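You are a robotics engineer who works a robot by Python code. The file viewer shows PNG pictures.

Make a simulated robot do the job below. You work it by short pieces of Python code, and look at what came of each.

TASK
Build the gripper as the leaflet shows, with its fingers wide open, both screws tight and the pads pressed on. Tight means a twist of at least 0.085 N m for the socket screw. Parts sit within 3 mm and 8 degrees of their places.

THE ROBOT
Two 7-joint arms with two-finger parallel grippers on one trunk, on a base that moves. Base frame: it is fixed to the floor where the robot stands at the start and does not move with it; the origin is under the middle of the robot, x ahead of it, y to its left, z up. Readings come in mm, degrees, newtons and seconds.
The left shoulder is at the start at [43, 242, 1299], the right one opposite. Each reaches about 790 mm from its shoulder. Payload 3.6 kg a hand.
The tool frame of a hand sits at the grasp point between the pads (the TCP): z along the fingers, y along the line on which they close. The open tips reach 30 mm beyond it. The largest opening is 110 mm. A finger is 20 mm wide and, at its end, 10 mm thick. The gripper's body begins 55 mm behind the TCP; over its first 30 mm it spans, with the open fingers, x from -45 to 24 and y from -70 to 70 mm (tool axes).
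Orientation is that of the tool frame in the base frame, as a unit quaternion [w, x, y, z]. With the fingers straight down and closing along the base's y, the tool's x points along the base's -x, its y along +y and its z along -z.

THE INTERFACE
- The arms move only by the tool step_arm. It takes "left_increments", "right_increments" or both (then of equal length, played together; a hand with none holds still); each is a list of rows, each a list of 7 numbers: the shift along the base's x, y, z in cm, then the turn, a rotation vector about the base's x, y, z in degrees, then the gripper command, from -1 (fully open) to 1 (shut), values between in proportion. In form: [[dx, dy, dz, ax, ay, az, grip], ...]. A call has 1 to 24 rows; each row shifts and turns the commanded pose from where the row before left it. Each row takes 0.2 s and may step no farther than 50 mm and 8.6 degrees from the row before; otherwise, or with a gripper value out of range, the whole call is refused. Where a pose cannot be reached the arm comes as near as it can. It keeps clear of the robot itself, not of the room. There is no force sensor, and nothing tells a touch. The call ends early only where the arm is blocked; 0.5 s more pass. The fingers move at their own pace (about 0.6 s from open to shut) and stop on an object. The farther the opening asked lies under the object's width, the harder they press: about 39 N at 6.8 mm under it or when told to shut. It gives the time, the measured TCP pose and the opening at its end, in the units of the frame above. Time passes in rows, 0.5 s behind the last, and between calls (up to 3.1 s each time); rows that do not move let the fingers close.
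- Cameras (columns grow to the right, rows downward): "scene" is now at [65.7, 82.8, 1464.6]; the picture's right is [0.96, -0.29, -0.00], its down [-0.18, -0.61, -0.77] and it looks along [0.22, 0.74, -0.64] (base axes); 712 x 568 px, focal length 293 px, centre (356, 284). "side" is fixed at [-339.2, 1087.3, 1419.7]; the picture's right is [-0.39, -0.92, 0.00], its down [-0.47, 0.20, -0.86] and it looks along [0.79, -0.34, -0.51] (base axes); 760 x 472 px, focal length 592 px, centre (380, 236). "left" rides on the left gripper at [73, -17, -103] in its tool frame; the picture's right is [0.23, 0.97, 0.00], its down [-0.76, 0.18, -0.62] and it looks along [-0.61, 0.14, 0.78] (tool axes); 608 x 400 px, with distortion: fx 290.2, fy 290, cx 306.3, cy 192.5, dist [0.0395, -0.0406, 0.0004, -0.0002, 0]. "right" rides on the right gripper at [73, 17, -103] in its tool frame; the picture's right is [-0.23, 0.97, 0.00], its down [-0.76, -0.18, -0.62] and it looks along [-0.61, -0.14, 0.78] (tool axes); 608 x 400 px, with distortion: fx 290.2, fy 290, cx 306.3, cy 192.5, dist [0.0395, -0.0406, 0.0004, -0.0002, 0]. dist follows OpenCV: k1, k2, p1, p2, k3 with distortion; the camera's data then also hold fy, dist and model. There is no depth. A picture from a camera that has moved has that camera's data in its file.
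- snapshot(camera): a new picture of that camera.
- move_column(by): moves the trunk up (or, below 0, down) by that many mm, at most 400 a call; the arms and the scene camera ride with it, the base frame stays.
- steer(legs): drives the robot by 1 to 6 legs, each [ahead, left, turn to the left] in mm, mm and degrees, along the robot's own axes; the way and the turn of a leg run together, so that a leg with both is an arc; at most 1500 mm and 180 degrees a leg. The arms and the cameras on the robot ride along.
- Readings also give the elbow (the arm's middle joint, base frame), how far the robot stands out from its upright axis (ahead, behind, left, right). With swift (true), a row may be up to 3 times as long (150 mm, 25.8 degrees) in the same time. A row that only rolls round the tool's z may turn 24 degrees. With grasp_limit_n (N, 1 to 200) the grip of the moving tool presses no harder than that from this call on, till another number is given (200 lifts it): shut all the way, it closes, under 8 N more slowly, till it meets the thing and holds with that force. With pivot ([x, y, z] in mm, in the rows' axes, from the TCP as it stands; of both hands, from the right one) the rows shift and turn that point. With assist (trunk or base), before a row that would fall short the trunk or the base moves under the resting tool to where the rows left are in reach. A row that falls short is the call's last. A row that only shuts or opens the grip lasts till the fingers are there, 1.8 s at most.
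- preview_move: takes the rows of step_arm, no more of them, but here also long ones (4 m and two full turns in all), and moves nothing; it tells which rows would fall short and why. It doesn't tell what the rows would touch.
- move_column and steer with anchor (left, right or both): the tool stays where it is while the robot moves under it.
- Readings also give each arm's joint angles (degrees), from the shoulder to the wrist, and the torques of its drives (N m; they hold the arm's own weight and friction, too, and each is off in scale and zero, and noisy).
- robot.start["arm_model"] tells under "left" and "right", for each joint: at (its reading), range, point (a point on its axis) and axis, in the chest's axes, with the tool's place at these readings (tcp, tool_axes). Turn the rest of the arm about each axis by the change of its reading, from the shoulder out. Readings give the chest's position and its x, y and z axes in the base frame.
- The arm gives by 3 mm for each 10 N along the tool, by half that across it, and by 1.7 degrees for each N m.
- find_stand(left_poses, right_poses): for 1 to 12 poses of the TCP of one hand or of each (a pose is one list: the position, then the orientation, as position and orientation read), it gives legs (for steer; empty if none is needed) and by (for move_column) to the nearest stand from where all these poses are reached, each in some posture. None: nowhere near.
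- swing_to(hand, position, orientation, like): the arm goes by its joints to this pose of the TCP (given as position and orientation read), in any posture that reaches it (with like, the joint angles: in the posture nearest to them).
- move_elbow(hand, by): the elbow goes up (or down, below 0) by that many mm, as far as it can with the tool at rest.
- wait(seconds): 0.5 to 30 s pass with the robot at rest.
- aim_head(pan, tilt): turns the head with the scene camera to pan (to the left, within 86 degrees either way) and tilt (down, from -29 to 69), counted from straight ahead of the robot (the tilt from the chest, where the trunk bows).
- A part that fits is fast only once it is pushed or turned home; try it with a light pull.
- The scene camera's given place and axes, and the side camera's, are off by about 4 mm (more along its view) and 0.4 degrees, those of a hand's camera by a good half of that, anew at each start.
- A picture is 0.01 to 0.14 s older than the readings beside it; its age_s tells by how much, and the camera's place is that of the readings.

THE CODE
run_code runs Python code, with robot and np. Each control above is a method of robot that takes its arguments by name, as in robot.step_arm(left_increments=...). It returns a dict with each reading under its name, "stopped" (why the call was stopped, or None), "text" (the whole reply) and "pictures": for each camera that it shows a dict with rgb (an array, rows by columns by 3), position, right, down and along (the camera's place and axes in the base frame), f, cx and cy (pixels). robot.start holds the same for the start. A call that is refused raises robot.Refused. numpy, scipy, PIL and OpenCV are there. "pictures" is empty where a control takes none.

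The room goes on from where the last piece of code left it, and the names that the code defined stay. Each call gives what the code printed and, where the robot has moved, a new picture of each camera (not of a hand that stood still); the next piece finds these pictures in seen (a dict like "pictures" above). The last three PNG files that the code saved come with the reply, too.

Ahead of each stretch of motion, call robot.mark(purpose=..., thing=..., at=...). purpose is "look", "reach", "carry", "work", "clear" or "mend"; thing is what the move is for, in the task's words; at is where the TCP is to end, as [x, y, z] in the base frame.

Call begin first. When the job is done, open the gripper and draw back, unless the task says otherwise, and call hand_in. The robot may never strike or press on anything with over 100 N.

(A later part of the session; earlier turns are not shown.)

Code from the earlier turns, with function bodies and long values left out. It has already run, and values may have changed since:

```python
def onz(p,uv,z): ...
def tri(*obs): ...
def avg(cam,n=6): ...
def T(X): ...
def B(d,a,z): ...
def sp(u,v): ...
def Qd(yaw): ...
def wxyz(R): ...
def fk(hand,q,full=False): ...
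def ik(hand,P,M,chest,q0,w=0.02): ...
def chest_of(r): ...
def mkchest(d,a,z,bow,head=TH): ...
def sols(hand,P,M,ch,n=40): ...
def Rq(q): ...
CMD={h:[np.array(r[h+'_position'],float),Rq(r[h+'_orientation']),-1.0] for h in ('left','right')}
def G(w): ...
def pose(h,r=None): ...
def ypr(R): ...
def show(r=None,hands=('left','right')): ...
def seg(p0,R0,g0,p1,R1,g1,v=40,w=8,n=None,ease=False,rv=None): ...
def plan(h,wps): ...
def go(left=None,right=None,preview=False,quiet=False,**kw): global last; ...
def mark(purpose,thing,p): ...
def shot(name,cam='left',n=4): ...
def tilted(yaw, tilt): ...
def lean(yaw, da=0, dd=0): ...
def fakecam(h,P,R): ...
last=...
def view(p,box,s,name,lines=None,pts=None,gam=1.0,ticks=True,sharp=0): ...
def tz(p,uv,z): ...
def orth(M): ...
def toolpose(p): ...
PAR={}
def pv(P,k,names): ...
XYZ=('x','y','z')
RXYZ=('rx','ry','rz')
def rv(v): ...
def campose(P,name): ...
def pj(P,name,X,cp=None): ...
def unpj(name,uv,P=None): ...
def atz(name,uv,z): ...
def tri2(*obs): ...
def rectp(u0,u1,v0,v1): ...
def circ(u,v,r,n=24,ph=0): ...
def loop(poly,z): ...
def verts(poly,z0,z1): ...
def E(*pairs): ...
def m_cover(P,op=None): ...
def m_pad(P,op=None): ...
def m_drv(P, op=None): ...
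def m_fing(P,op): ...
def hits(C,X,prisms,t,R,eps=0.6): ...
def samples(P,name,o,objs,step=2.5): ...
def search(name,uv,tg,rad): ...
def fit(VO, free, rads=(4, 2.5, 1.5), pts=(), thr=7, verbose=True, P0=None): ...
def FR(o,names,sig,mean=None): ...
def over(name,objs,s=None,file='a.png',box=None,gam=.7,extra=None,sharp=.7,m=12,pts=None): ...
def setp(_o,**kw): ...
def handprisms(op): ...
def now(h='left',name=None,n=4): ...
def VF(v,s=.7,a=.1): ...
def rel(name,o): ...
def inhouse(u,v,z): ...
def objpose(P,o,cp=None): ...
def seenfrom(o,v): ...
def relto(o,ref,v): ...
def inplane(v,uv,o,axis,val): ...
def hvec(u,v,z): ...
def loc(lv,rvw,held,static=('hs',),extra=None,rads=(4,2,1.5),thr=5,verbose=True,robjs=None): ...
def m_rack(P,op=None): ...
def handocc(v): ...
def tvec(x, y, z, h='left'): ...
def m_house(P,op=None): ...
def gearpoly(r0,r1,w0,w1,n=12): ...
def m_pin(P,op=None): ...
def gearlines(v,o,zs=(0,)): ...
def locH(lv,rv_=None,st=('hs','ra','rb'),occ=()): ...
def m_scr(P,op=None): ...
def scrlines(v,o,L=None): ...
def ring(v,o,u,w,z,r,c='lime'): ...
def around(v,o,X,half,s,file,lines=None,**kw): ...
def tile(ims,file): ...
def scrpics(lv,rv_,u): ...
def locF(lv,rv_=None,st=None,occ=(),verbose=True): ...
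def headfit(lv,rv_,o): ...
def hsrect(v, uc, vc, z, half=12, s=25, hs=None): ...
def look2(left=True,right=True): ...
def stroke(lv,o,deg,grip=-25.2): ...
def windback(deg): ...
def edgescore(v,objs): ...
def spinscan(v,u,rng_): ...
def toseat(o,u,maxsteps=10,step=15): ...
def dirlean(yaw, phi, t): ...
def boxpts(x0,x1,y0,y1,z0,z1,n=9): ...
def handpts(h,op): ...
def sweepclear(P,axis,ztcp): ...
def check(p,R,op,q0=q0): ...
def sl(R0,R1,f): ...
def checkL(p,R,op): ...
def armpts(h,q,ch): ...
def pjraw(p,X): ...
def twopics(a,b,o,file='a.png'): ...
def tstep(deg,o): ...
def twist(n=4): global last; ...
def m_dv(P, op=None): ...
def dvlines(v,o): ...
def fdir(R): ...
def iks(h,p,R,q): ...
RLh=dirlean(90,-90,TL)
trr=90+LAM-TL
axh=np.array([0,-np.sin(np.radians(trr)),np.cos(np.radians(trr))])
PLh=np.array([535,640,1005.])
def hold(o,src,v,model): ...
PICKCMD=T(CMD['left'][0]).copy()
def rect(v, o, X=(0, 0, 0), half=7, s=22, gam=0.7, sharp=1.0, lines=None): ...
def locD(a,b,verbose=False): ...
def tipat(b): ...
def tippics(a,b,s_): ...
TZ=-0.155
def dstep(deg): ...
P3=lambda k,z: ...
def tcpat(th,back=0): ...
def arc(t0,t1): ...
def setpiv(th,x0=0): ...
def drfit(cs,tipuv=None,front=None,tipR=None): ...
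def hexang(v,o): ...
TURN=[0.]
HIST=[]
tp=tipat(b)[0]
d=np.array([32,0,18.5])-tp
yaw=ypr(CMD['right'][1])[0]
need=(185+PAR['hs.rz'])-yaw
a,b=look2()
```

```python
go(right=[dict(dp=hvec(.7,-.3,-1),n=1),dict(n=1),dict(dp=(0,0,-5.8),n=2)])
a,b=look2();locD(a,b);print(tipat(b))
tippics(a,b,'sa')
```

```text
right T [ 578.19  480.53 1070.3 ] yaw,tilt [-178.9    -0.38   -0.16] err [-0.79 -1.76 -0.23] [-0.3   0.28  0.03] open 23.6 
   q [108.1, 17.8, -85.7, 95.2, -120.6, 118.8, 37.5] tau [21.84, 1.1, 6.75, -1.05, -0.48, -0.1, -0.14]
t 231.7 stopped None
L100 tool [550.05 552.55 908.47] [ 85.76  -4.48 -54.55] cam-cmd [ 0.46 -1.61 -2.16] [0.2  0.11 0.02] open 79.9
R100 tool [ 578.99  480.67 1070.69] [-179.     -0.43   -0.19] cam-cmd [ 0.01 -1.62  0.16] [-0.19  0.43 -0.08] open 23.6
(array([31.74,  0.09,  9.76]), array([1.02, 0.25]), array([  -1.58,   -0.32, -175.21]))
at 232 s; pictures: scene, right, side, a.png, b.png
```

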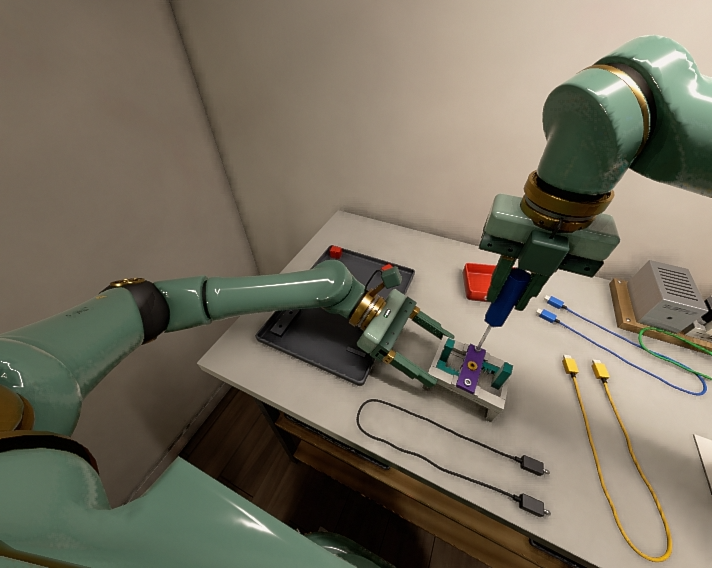

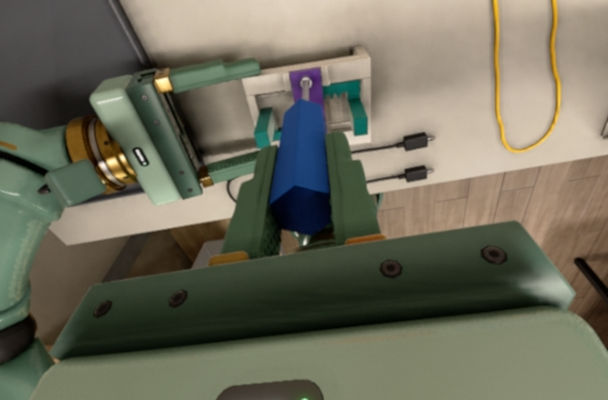

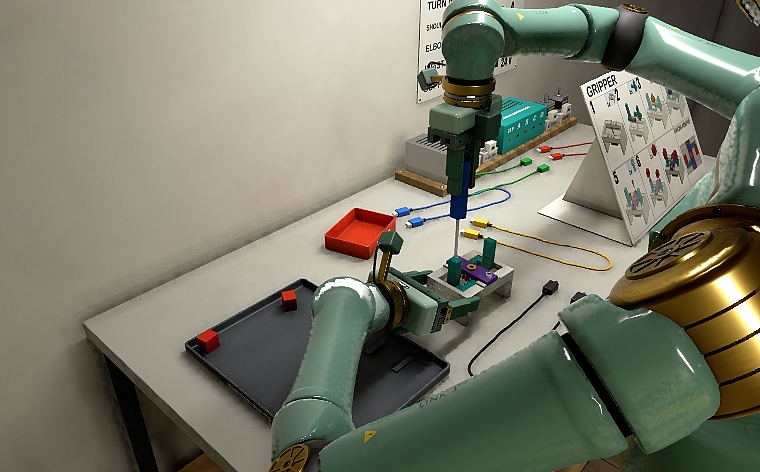

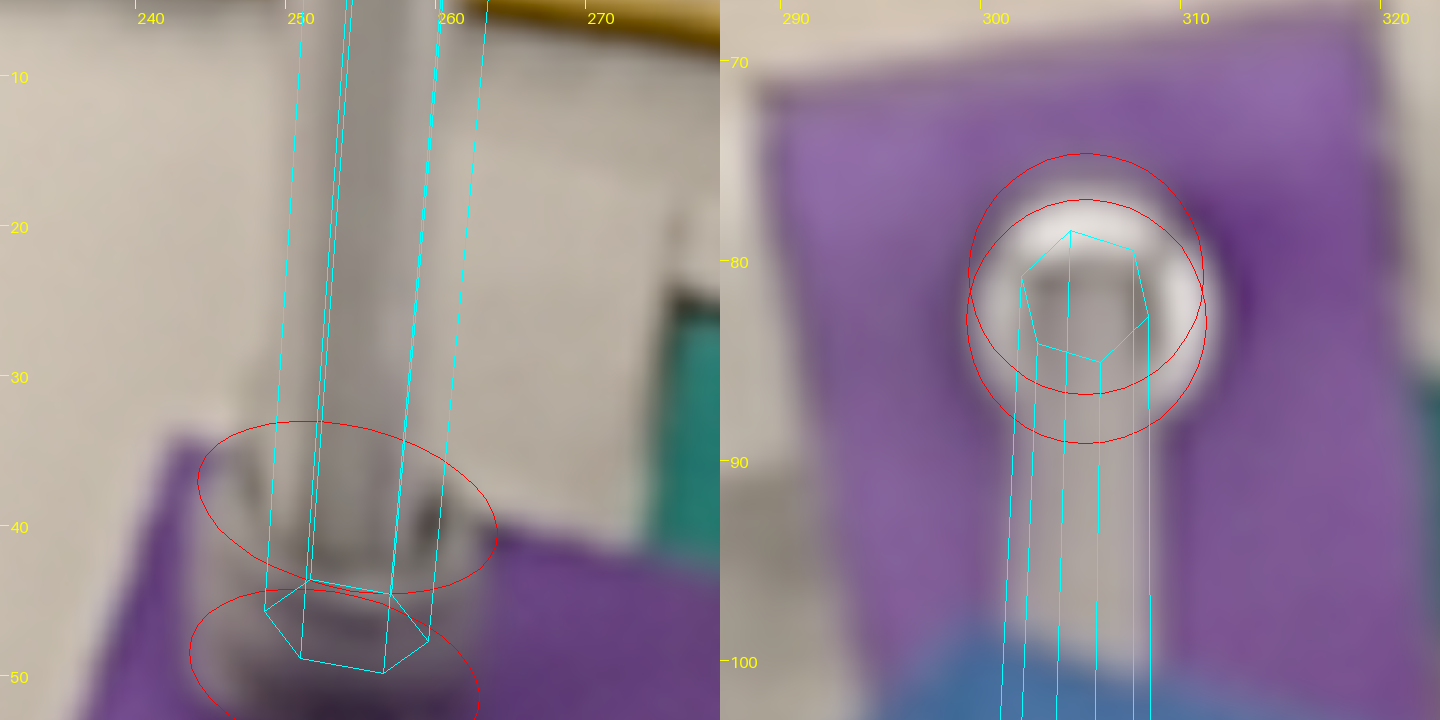

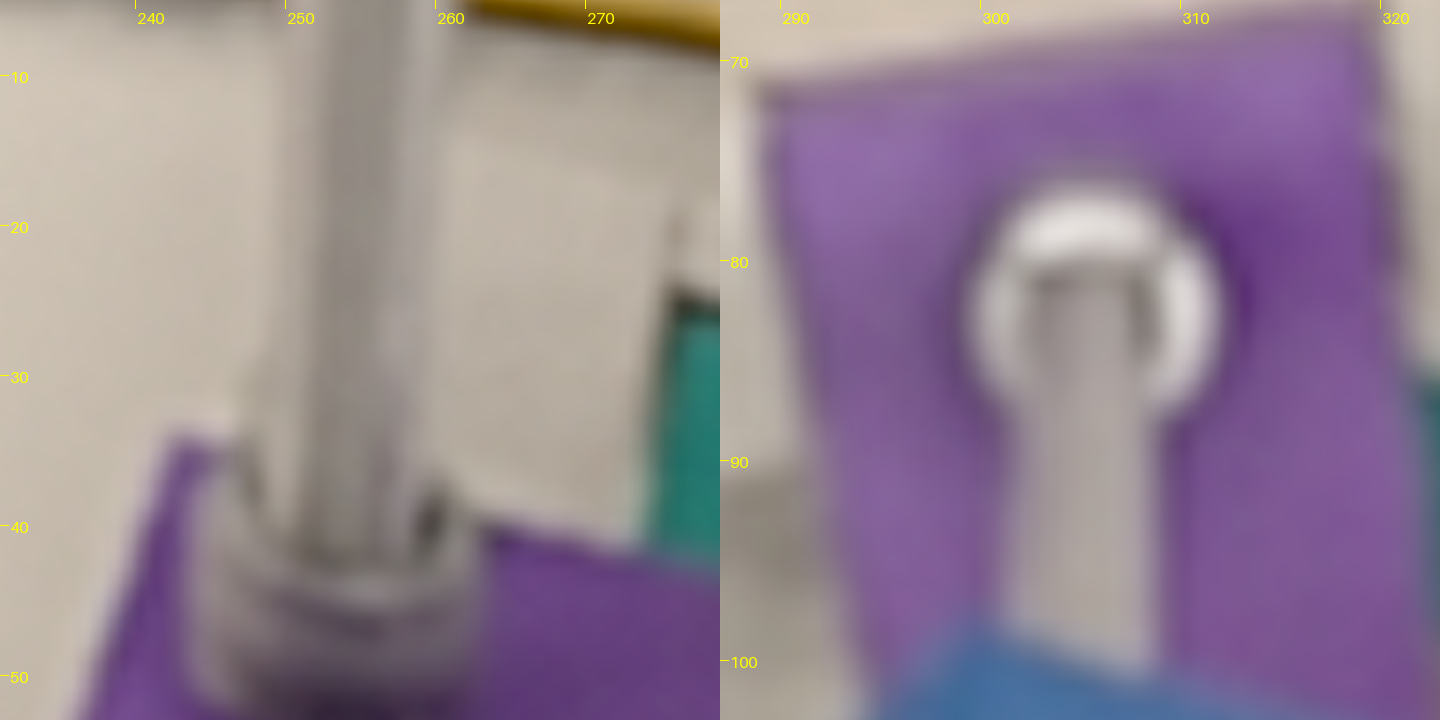

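```python
TURN=[0.];HIST=[]
go(right=[dict(dp=(0,0,-.5),roll=-5,n=1),dict(roll=-35,n=3)],quiet=True);TURN[0]=40
print('turn 40 twist %.2f'%(last['right_joint torques'][6]-TZ))
prev=0
for i in range(4):
    t=dstep(11)
    if t>.27: break
twist(2);print(last['right_joint angles'],ypr(pose('right')[1]))
```

```text
turn 40 twist 0.12
turn 51.0 twist 0.10 lag 0.19 open 23.6 z 1070.2 J1 19.6
turn 62.0 twist 0.18 lag 0.26 open 23.6 z 1070.2 J1 21.76
turn 73.0 twist 0.20 lag 0.08 open 23.6 z 1070.3 J1 21.97
turn 84.0 twist 0.08 lag 0.47 open 23.6 z 1070.4 J1 22.57
twist [0.04 0.08] mean 0.060
[99.8, 16.8, -75.7, 95.3, -135.4, 131.5, 114.1] [97.44 -0.36  0.3 ]
at 236 s; pictures: scene, right, side
```

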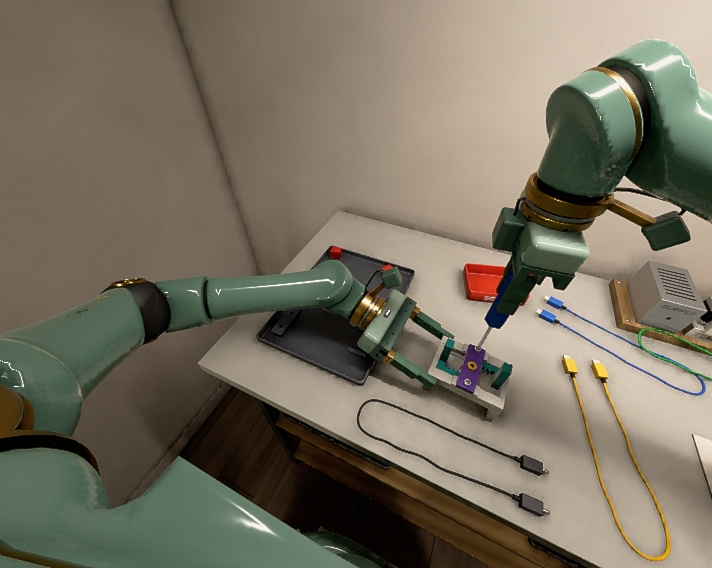

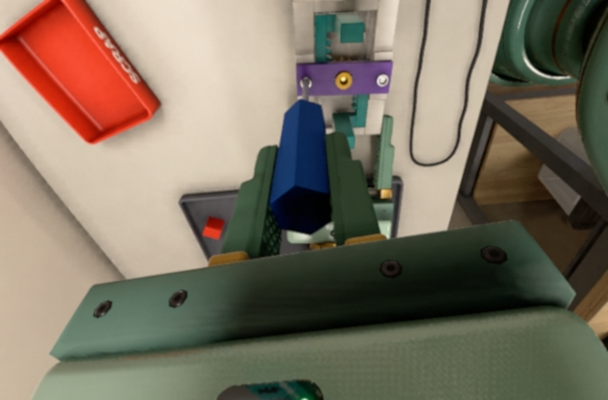

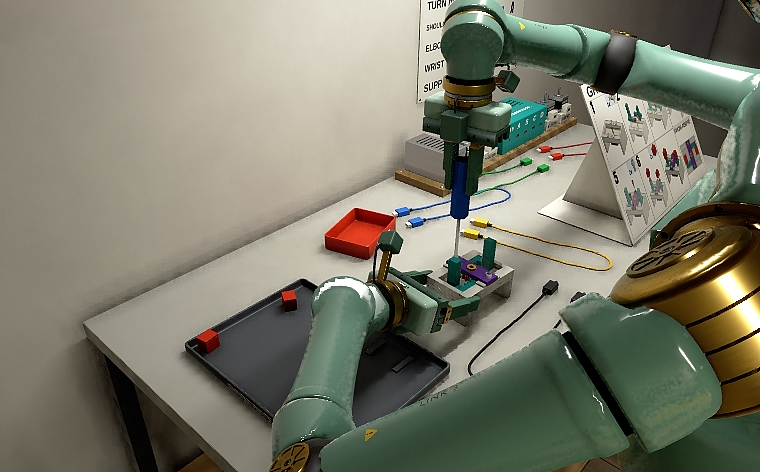

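```python
dstep(2.5);dstep(2.5);twist(1)
a,b=look2();locD(a,b);print(tipat(b),pv(PAR,'hs',('x','y','rz')))
tippics(a,b,'sa')
```

```text
turn 86.5 twist 0.17 lag 0.45 open 23.6 z 1070.2 J1 22.06
turn 89.0 twist 0.23 lag 0.69 open 23.6 z 1070.3 J1 21.99
twist [0.12] mean 0.125
L101 tool [551.92 554.53 909.39] [ 85.28  -4.68 -54.53] cam-cmd [ 2.33  0.37 -1.24] [ 0.23  0.03 -0.21] open 79.9
R101 tool [ 579.74  480.67 1070.8 ] [92.43 -0.35 -0.09] cam-cmd [ 0.76 -1.62  0.77] [-0.09  0.35  0.36] open 23.6
(array([32.24, -0.16, 10.59]), array([ 0.45, -0.53]), array([ 0.78, -0.11, 96.3 ])) [546.55 483.71  -4.06]
at 238 s; pictures: scene, right, side, a.png, b.png
```

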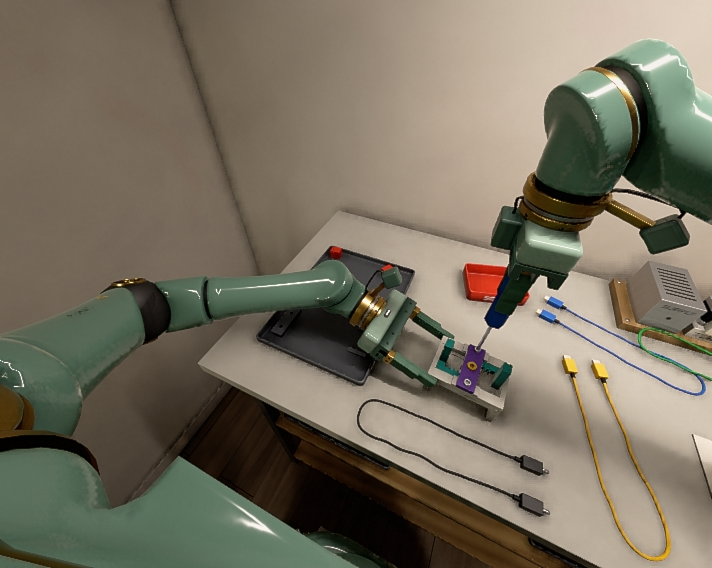

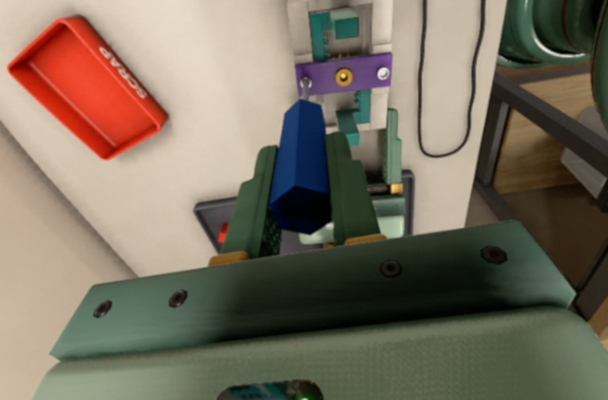

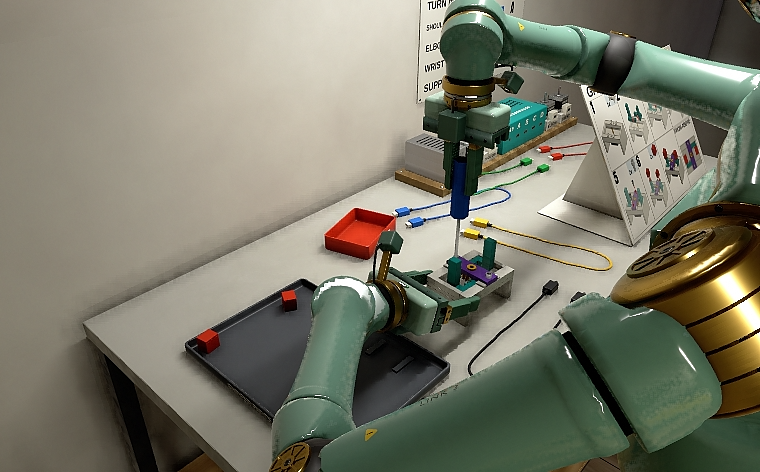

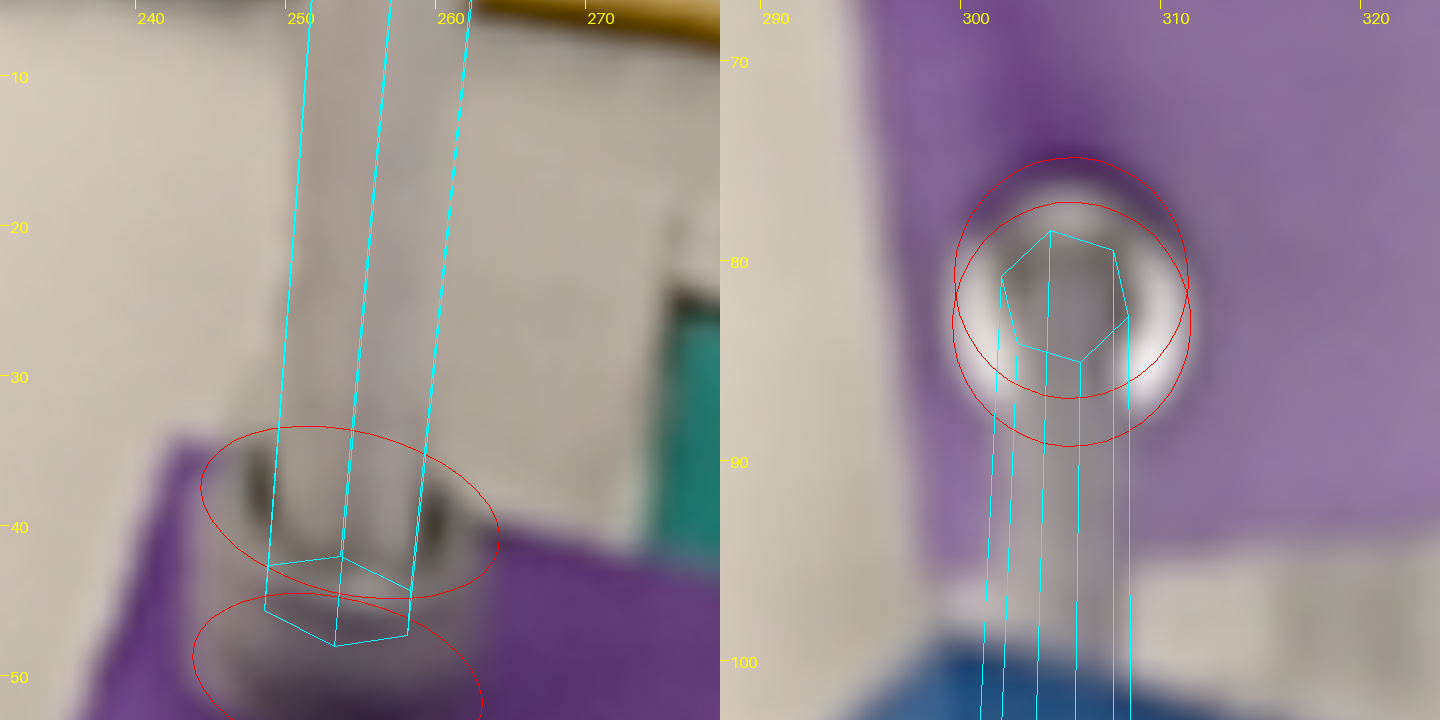

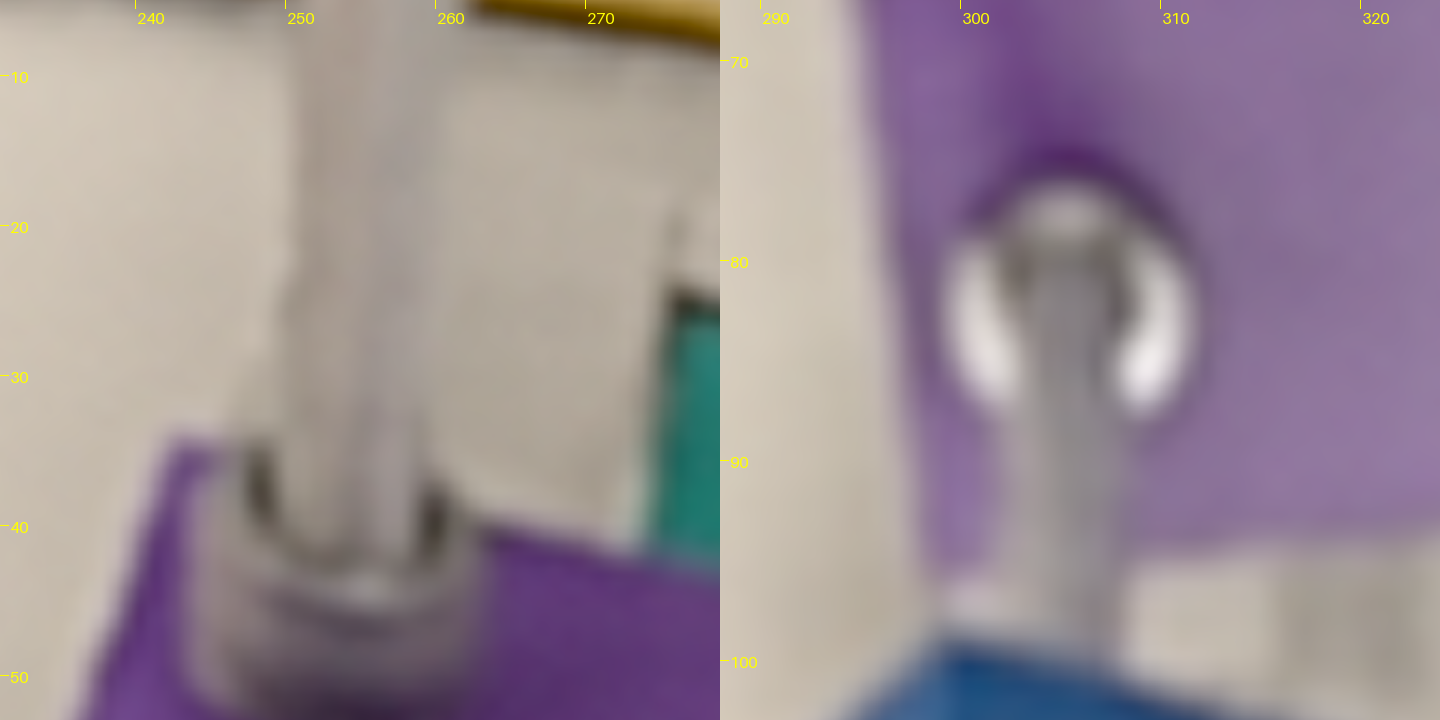

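```python
H1=list(HIST)
for roll,dz in ((5,1.),(4,1.),(4,1.),(3.5,1.),(3,1.)):
    go(right=[dict(dp=(0,0,dz),roll=roll,n=1)],quiet=True);TURN[0]-=roll
    t=last['right_joint torques'][6]-TZ;ez=last['right_position'][2]-CMD['right'][0][2]
    print('turn',TURN[0],'twist %.2f'%t,'z',last['right_position'][2],'ez %.1f'%ez,last['right_joint torques'],'left z',last['left_position'][2])
    if last['right_position'][2]>1073.6: break
a,b=look2();locD(a,b);print(tipat(b))
tippics(a,b,'sa')
```

```text
turn 84.0 twist -0.05 z 1070.2 ez -0.8 [23.02, 1.03, 6.88, 0.16, -0.57, -0.41, -0.21] left z 909.6
turn 80.0 twist -0.01 z 1072.2 ez 0.2 [23.41, 1.32, 8.06, 0.38, -0.55, -0.32, -0.16] left z 910.7
turn 76.0 twist -0.02 z 1072.2 ez -0.8 [24.86, 0.76, 8.63, -0.38, -0.42, -0.45, -0.17] left z 910.8
turn 72.5 twist 0.01 z 1075.2 ez 1.2 [21.56, 0.81, 6.83, -0.12, -0.26, 0.15, -0.15] left z 909.9
L102 tool [549.97 552.62 907.92] [ 85.34  -4.64 -54.56] cam-cmd [ 0.38 -1.55 -2.71] [ 0.14  0.04 -0.17] open 79.9
R102 tool [ 579.59  482.43 1076.31] [108.61   0.3    0.26] cam-cmd [0.62 0.14 2.28] [ 0.26 -0.3   0.04] open 23.6
(array([34.39,  2.91, 15.72]), array([-0.03, -0.85]), array([  0.53,  -0.86, 112.53]))
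at 240 s; pictures: scene, right, side, a.png, b.png
```

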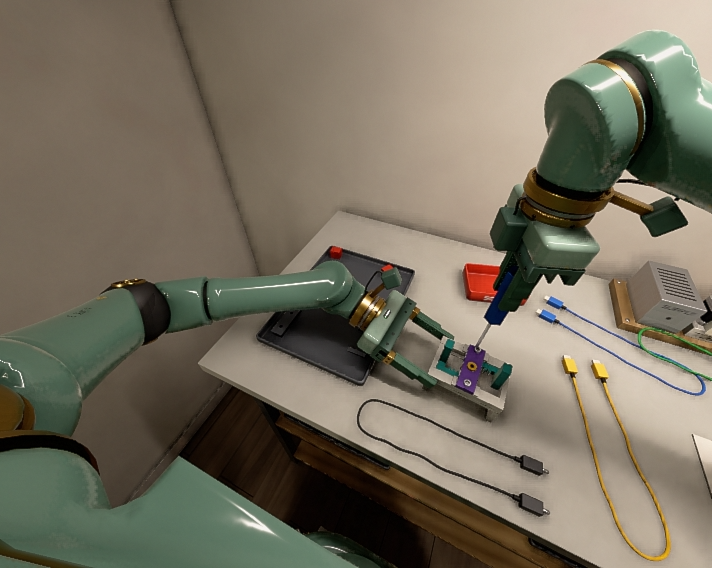

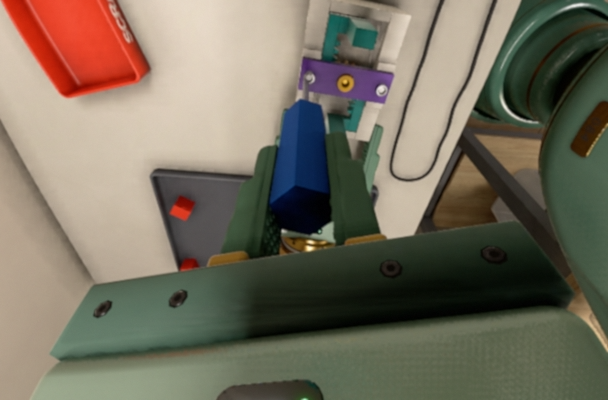

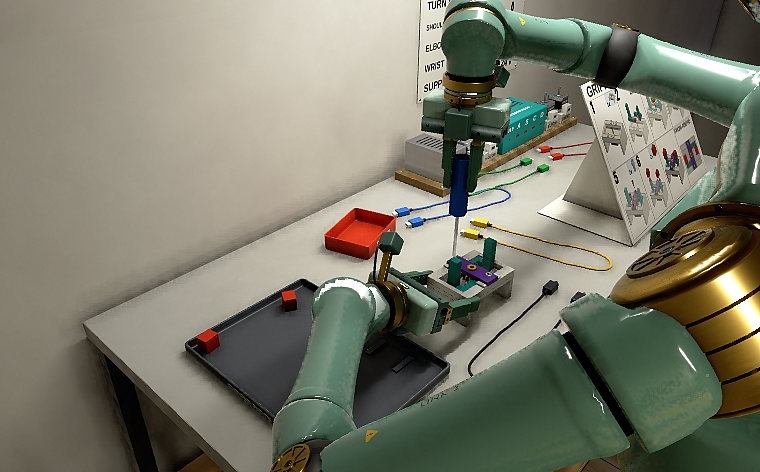

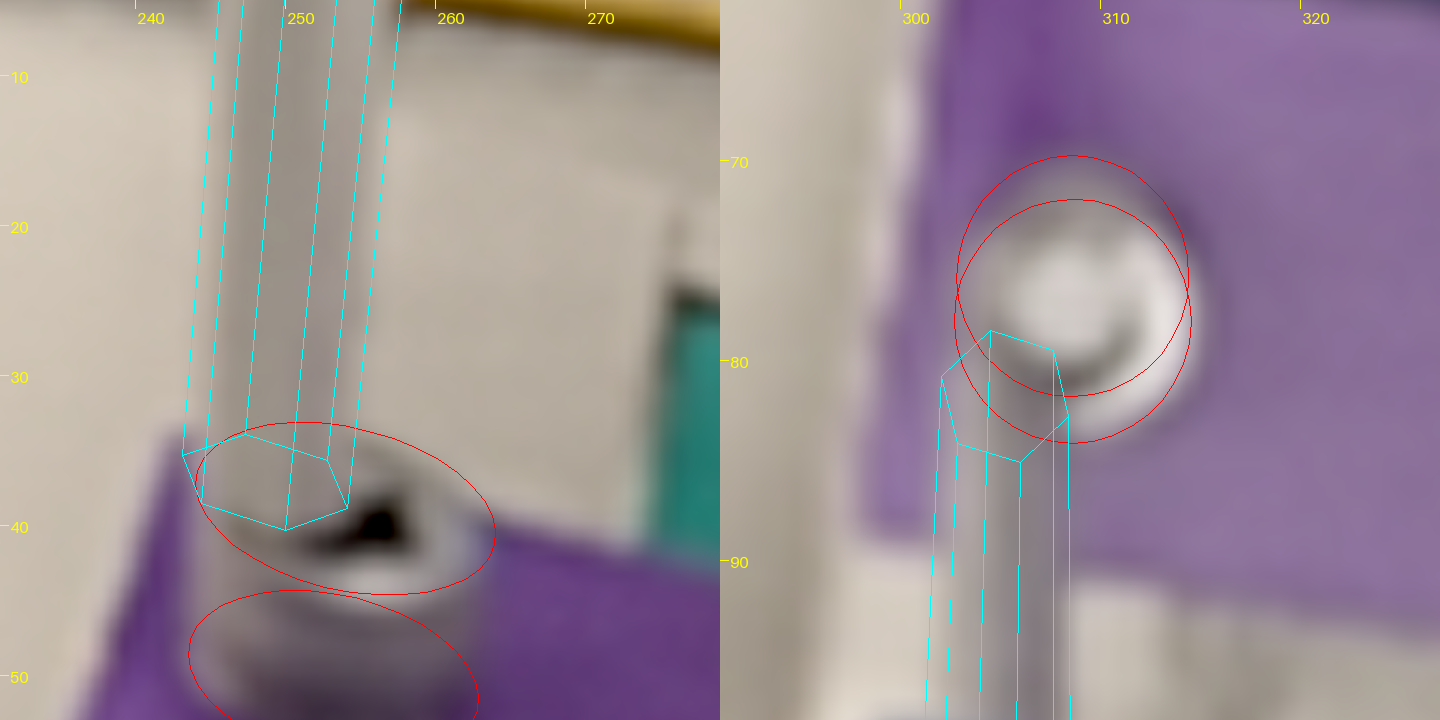

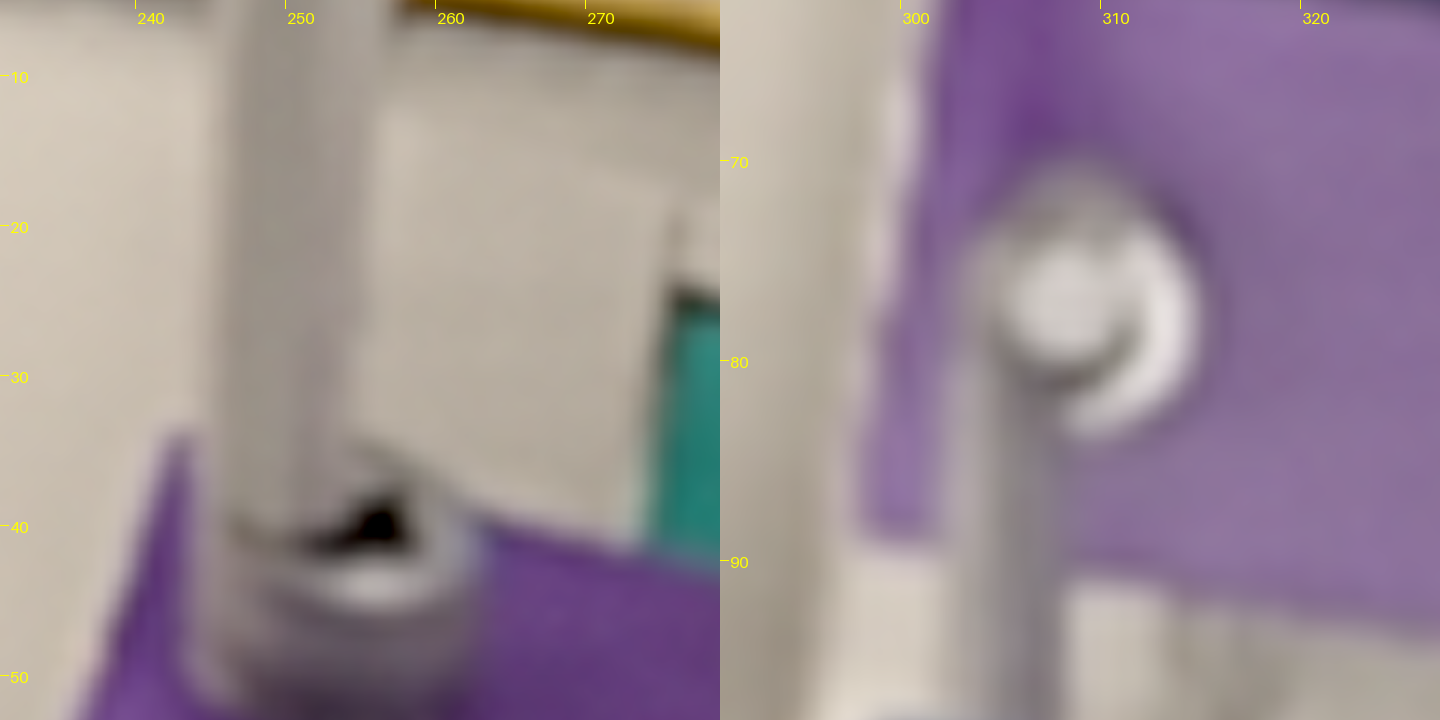

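```python
shot('L102b','left',12);shot('R102b','right',12)
for k in XYZ+RXYZ: PAR['L102b.'+k]=PAR['L102.'+k];PAR['R102b.'+k]=PAR['R102.'+k]
tile([around(v,'sb',(0,0,-1),11,13,None,None,gam=.9,sharp=1.5,ticks=False) for v in('L82','L87','L89','L99','L102b')],'a.png')
tile([rect(v,'sb',s=22,sharp=2,gam=1) for v in('R88','R101','R102b')]+[rect('R102b','sa',s=22,sharp=2,gam=1)],'b.png')
```

```text
at 240 s; pictures: a.png, b.png
```

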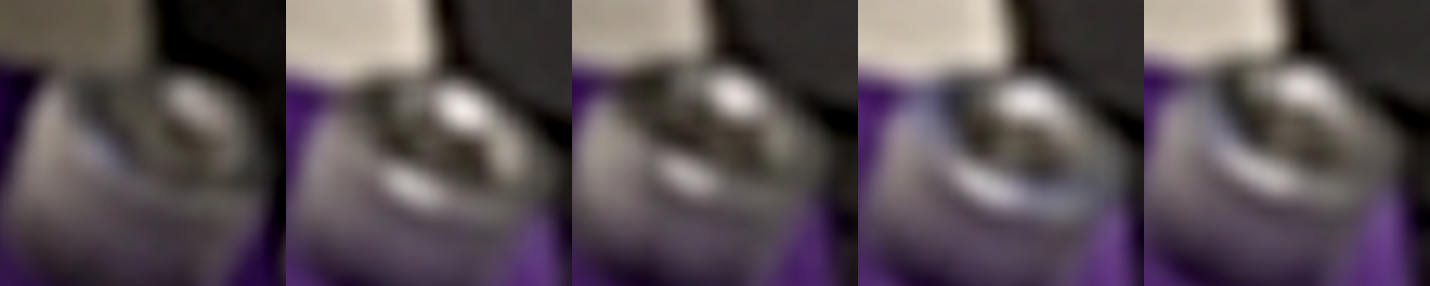

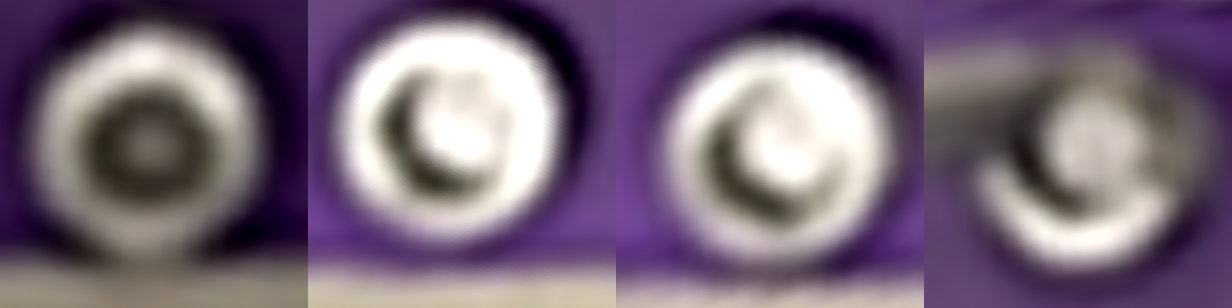

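```python
RRb=dirlean(120,90,trr);PRb=np.array([535.5,592.5,1053.3])
pl=T(CMD['left'][0]);RLc=CMD['left'][1];pr=T(CMD['right'][0]);RRc=CMD['right'][1];preL=PLh-42*fdir(RLh)
wl=[dict(g=G(94),n=2),dict(p=tuple(pl+hvec(0,34,16)),n=1),dict(p=(548,650,975),R=sl(RLc,RLh,.5),g=G(70),n=2),dict(p=tuple(preL),R=RLh,g=G(46),n=2)]
wr=[dict(dp=(0,0,22),n=1),dict(dp=(-4,0,28),n=1),dict(n=1),dict(p=(560,520,1118),R=sl(RRc,RRb,.45),n=2),dict(p=(542,570,1092),R=sl(RRc,RRb,.9),n=2),dict(p=tuple(PRb),R=RRb,n=2)]
go(left=wl,right=wr,preview=True)
mark('carry','hex driver',tuple(PRb))
go(left=wl,right=wr)
a,b=look2();o=seenfrom('dr',b)
fit({a:[o,handocc(b)]},VF(a,2.5,.12),rads=(8,5,2.5,1.5),thr=3)
e,r=rel(a,o);print('driver in left hand',e,'axis',rv(r)[:,2],'xaxis',rv(r)[:,0]);e0,r0=rel('L79','dvh');print('as picked',e0,rv(r0)[:,2],rv(r0)[:,0])
over(a,[o,handocc(b)],file='a.png',extra=dvlines(a,o),box=(220,0,420,240))
```

```text
9 rows; every row is in reach
left T [ 538.88  681.19 1012.7 ] yaw,tilt [ 89.72  -0.14 -56.  ] err [ 3.88  0.11 -1.03] [ 0.2   0.06 -0.15] open 46.1 
   q [45.3, 63.3, -47.4, 111.1, 158.2, -61.6, 116.9] tau [9.24, 5.84, 6.61, 1.61, 0.7, 0.34, 0.04]
right T [ 532.65  593.04 1053.3 ] yaw,tilt [122.68  -0.14  26.18] err [-2.85  0.54  0.  ] [ 0.07  0.32 -0.21] open 23.6 
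   q [81.4, 9.6, -62.3, 104.2, -136.7, 109.8, 112.9] tau [19.99, -0.16, 6.72, 1.46, -0.13, -0.26, -0.12]
t 242.7 stopped None
L103 tool [ 538.03  679.79 1011.13] [ 89.6   -0.01 -56.02] cam-cmd [ 3.03 -1.29 -2.6 ] [ 0.13 -0.08 -0.02] open 46.1
R103 tool [ 532.02  593.07 1054.52] [122.74  -0.06  26.19] cam-cmd [-3.48  0.57  1.22] [ 0.2   0.17 -0.19] open 23.6
L103/dr_R103:128:0.22
  L103 x=-0.26(0.20) y=2.90(0.76) z=1.48(0.66) rx=-0.00(0.12) ry=0.01(0.11) rz=-0.00(0.12)
driver in left hand [ 10.89   5.36 -60.44] axis [-0.96 -0.01 -0.27] xaxis [-0.24  0.49  0.84]
as picked [ 10.57  -0.2  -19.59] [-0.97  0.01 -0.26] [-0.01 -1.   -0.  ]
at 243 s; pictures: scene, right, left, side, a.png
```

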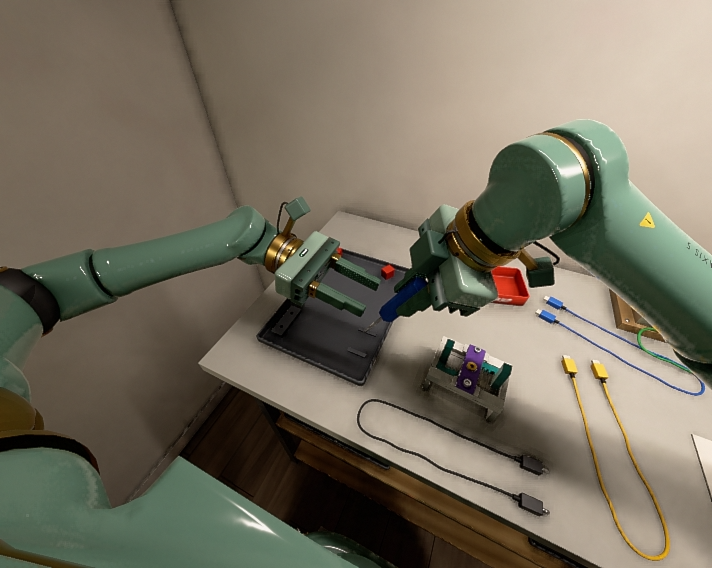

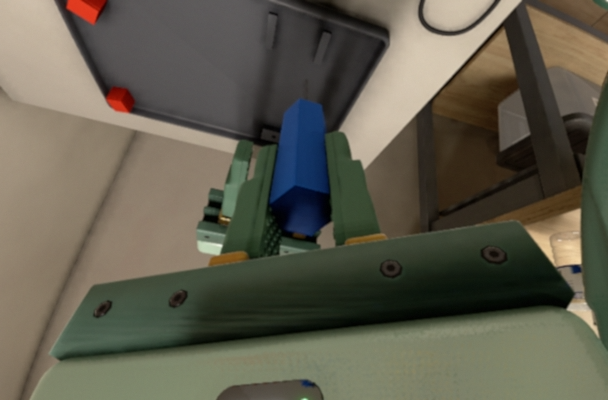

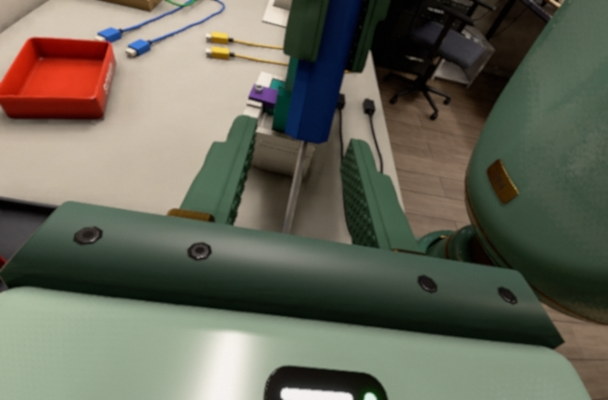

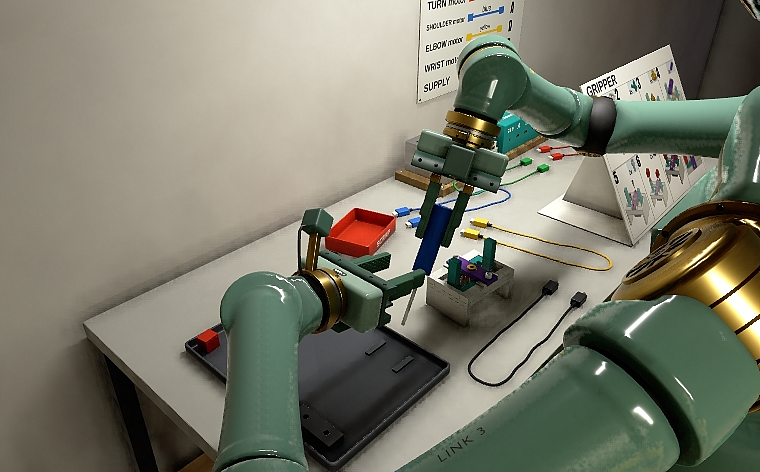

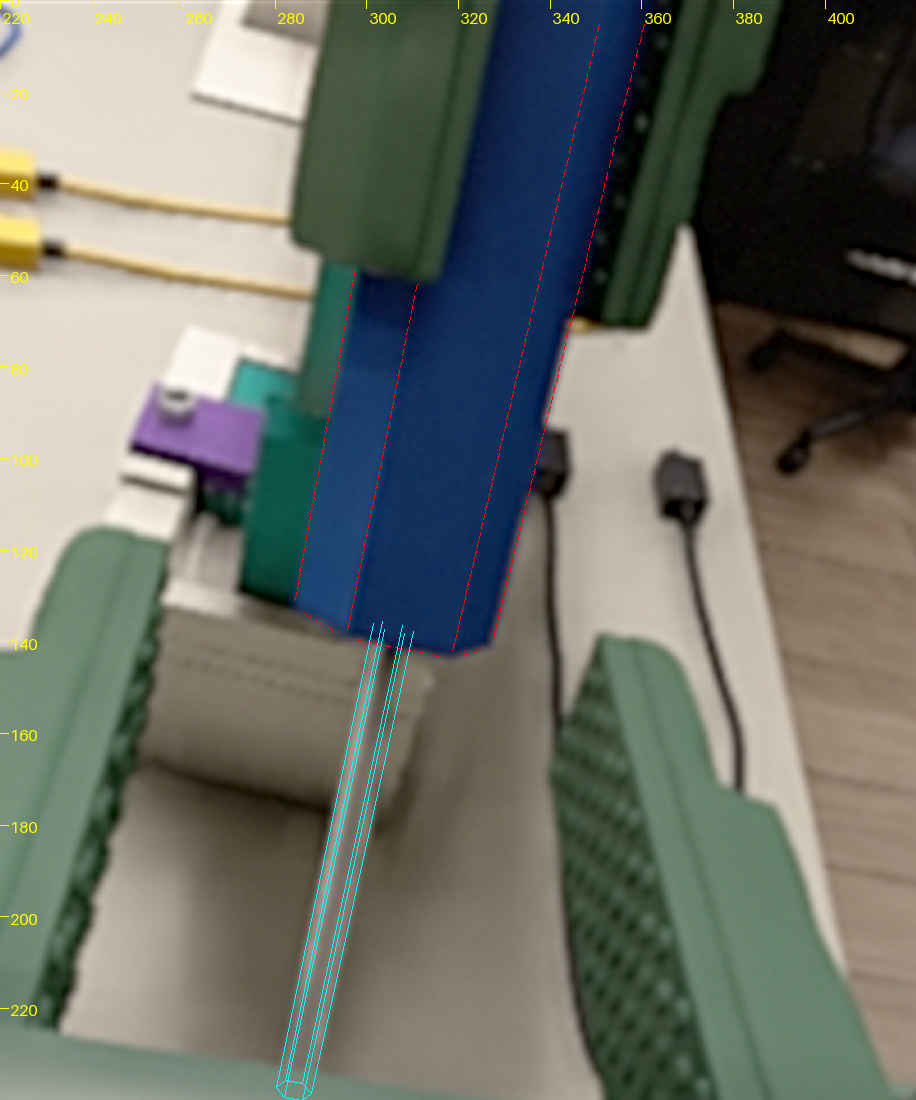

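```python
mark('reach','hex driver',tuple(PLh))
go(left=[dict(dp=tvec(.3,3.6,-18),n=1),dict(dp=tvec(0,0,-22.8),g=G(40),n=1)])
a,b=look2();o=seenfrom('dr',b)
fit({a:[o,handocc(b)]},VF(a,2.5,.12),rads=(6,4,2.5,1.5),thr=3)
e,r=rel(a,o);print('driver in left hand',e,'axis',rv(r)[:,2],'xaxis',rv(r)[:,0])
over(a,[o,handocc(b)],file='a.png',extra=dvlines(a,o),box=(220,0,420,240))
```

```text
left T [ 532.29  640.83 1003.4 ] yaw,tilt [ 90.12   0.01 -56.01] err [ 0.89 -0.41 -1.56] [0.13 0.08 0.02] open 39.8 
   q [46.4, 58.8, -50.6, 114.0, 150.0, -54.8, 119.5] tau [9.71, 5.99, 6.8, 2.39, 0.64, 0.39, 0.01]
t 243.8 stopped None
L104 tool [ 532.67  640.06 1003.55] [ 90.4   -0.11 -56.  ] cam-cmd [ 1.27 -1.17 -1.4 ] [ 0.23  0.11 -0.09] open 39.8
R104 tool [ 532.05  592.91 1054.66] [122.71  -0.08  26.16] cam-cmd [-3.45  0.41  1.36] [ 0.16  0.19 -0.2 ] open 23.6
L104/dr_R104:170:0.18
  L104 x=-0.30(0.09) y=2.82(0.33) z=1.28(0.40) rx=0.01(0.12) ry=-0.00(0.10) rz=-0.01(0.11)
driver in left hand [ 11.47  -0.1  -20.08] axis [-0.96 -0.01 -0.27] xaxis [-0.23  0.5   0.84]
at 244 s; pictures: scene, left, side, a.png
```

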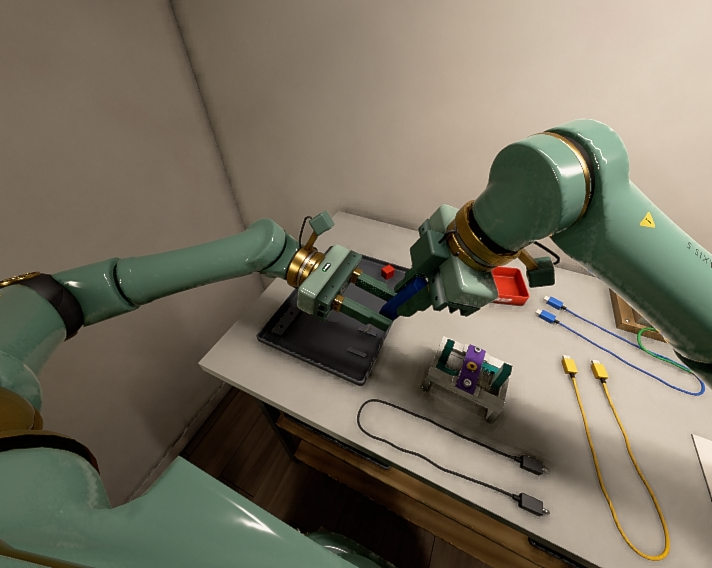

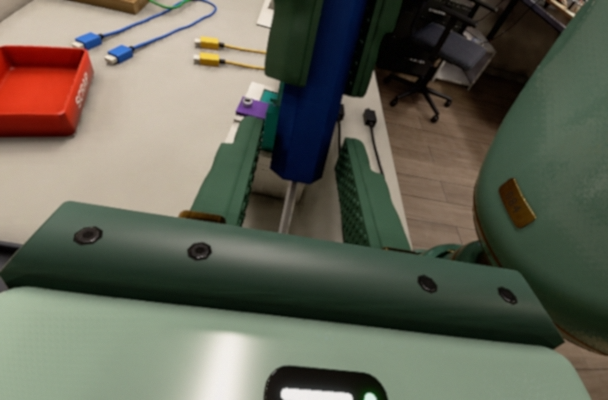

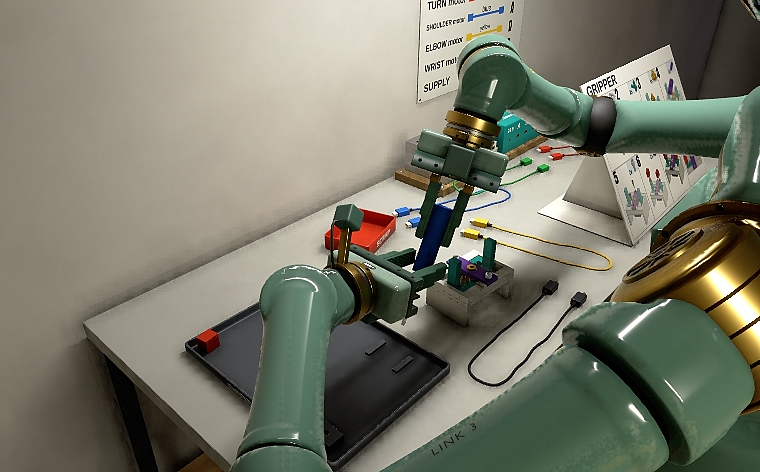

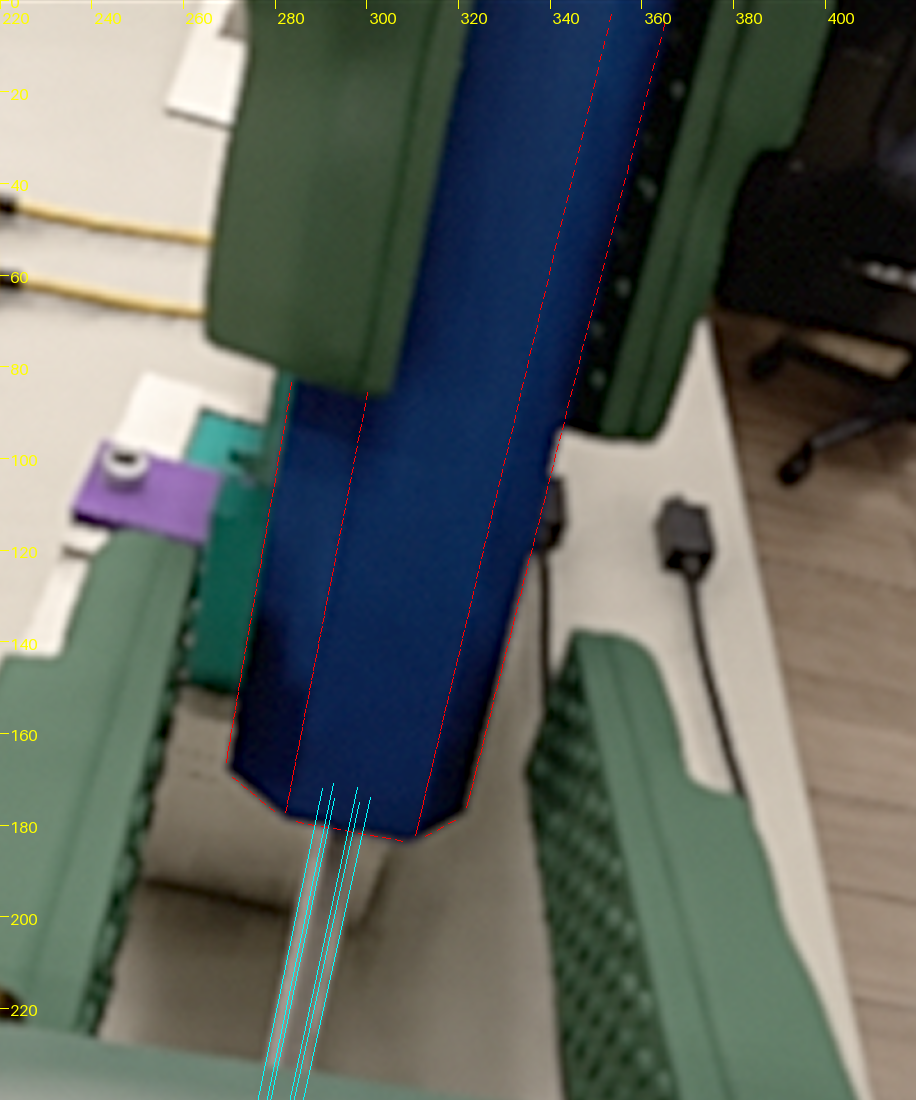

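```python
hold('dvh',o,a,m_dv)
go(left=[dict(g=1,n=1)],grasp_limit_n=30)
assert 22<last['left_opening']<29
RP2=dirlean(90,-90,15.5);put=PICKCMD+np.array([-3,4,0]);RRp=dirlean(180,90,20);pr=T(CMD['right'][0])
wr=[dict(g=G(44),n=2),dict(p=tuple(pr+62*axh),n=2),dict(p=(545,420,1090),R=sl(RRb,RRp,.5),n=4),dict(p=(555,295,1045),R=RRp,n=4)]
wl=[dict(n=4),dict(p=(650,705,978),R=sl(RP2,RLh,.37),n=5),dict(p=tuple(put+[0,3,40]),R=RP2,n=3),dict(p=tuple(put+[0,0,12]),n=1)]
go(left=wl,right=wr,preview=True)
mark('carry','hex driver',tuple(put))
go(left=wl,right=wr)
a,b=look2()
fit({a:['dvh']},{**FR('dvh','x y z',1.),**FR('dvh','rx ry rz',2.)},rads=(4,2.5,1.5),thr=4)
fit({a:['p1','~dvh']},VF(a,2,.1),rads=(6,4,2.5,1.5),thr=4)
t,R=objpose(PAR,'dvh',campose(PAR,a));print('driver front',t,'butt',t+90*R[:,2],'x',R[:,0],'y',R[:,1])
over(a,['dvh','p1'],file='a.png',extra=dvlines(a,'dvh'))
```

```text
left T [ 533.84  641.11 1003.6 ] yaw,tilt [ 91.24   0.28 -56.04] err [ 2.44 -0.13 -1.36] [-0.06  0.19  0.33] open 26.8 
   q [46.3, 58.9, -50.6, 114.1, 149.9, -54.4, 119.6] tau [9.38, 4.6, 6.07, 2.45, 0.57, 0.03, -0.09]
t 245.1 stopped None
13 rows; every row is in reach
left T [684.6  724.45 908.8 ] yaw,tilt [ 90.07   0.1  -15.21] err [-1.7  -1.18 -2.95] [ 0.13 -0.03  0.09] open 26.8 
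   q [82.6, 38.3, -78.8, 77.5, 117.8, -94.2, 154.7] tau [16.78, 1.51, 7.26, 1.46, 0.19, 0.24, 0.04]
right T [ 552.93  296.3  1044.5 ] yaw,tilt [-179.72   -0.44   19.6 ] err [-2.07  1.3  -0.5 ] [-0.14  0.33  0.28] open 43.9 
   q [83.9, 59.2, -62.5, 116.2, -114.2, 109.2, 21.8] tau [16.76, 2.23, 6.33, 0.48, -0.11, 0.09, -0.14]
t 248.4 stopped None
L105 tool [685.23 725.33 909.07] [ 90.06   0.19 -15.16] cam-cmd [-1.07 -0.3  -2.68] [ 0.16 -0.17  0.11] open 26.8
R105 tool [ 554.26  294.94 1044.55] [-179.81   -0.4    19.62] cam-cmd [-0.74 -0.06 -0.45] [0.03 0.35 0.19] open 43.9
L105/dvh:269:0.20
  dvh x=11.16(0.25) y=0.06(0.08) z=-19.29(0.48) rx=-0.23(0.36) ry=0.01(0.49) rz=-0.21(0.18)
L105/p1:76:0.13
  L105 x=0.70(0.12) y=0.17(0.10) z=0.69(0.38) rx=-0.01(0.10) ry=-0.00(0.10) rz=-0.00(0.09)
driver front [685.92 731.17 888.2 ] butt [686.34 641.17 887.89] x [-0.5  -0.01  0.87] y [-0.87 -0.   -0.5 ]
at 248 s; pictures: scene, right, left, side, a.png
```

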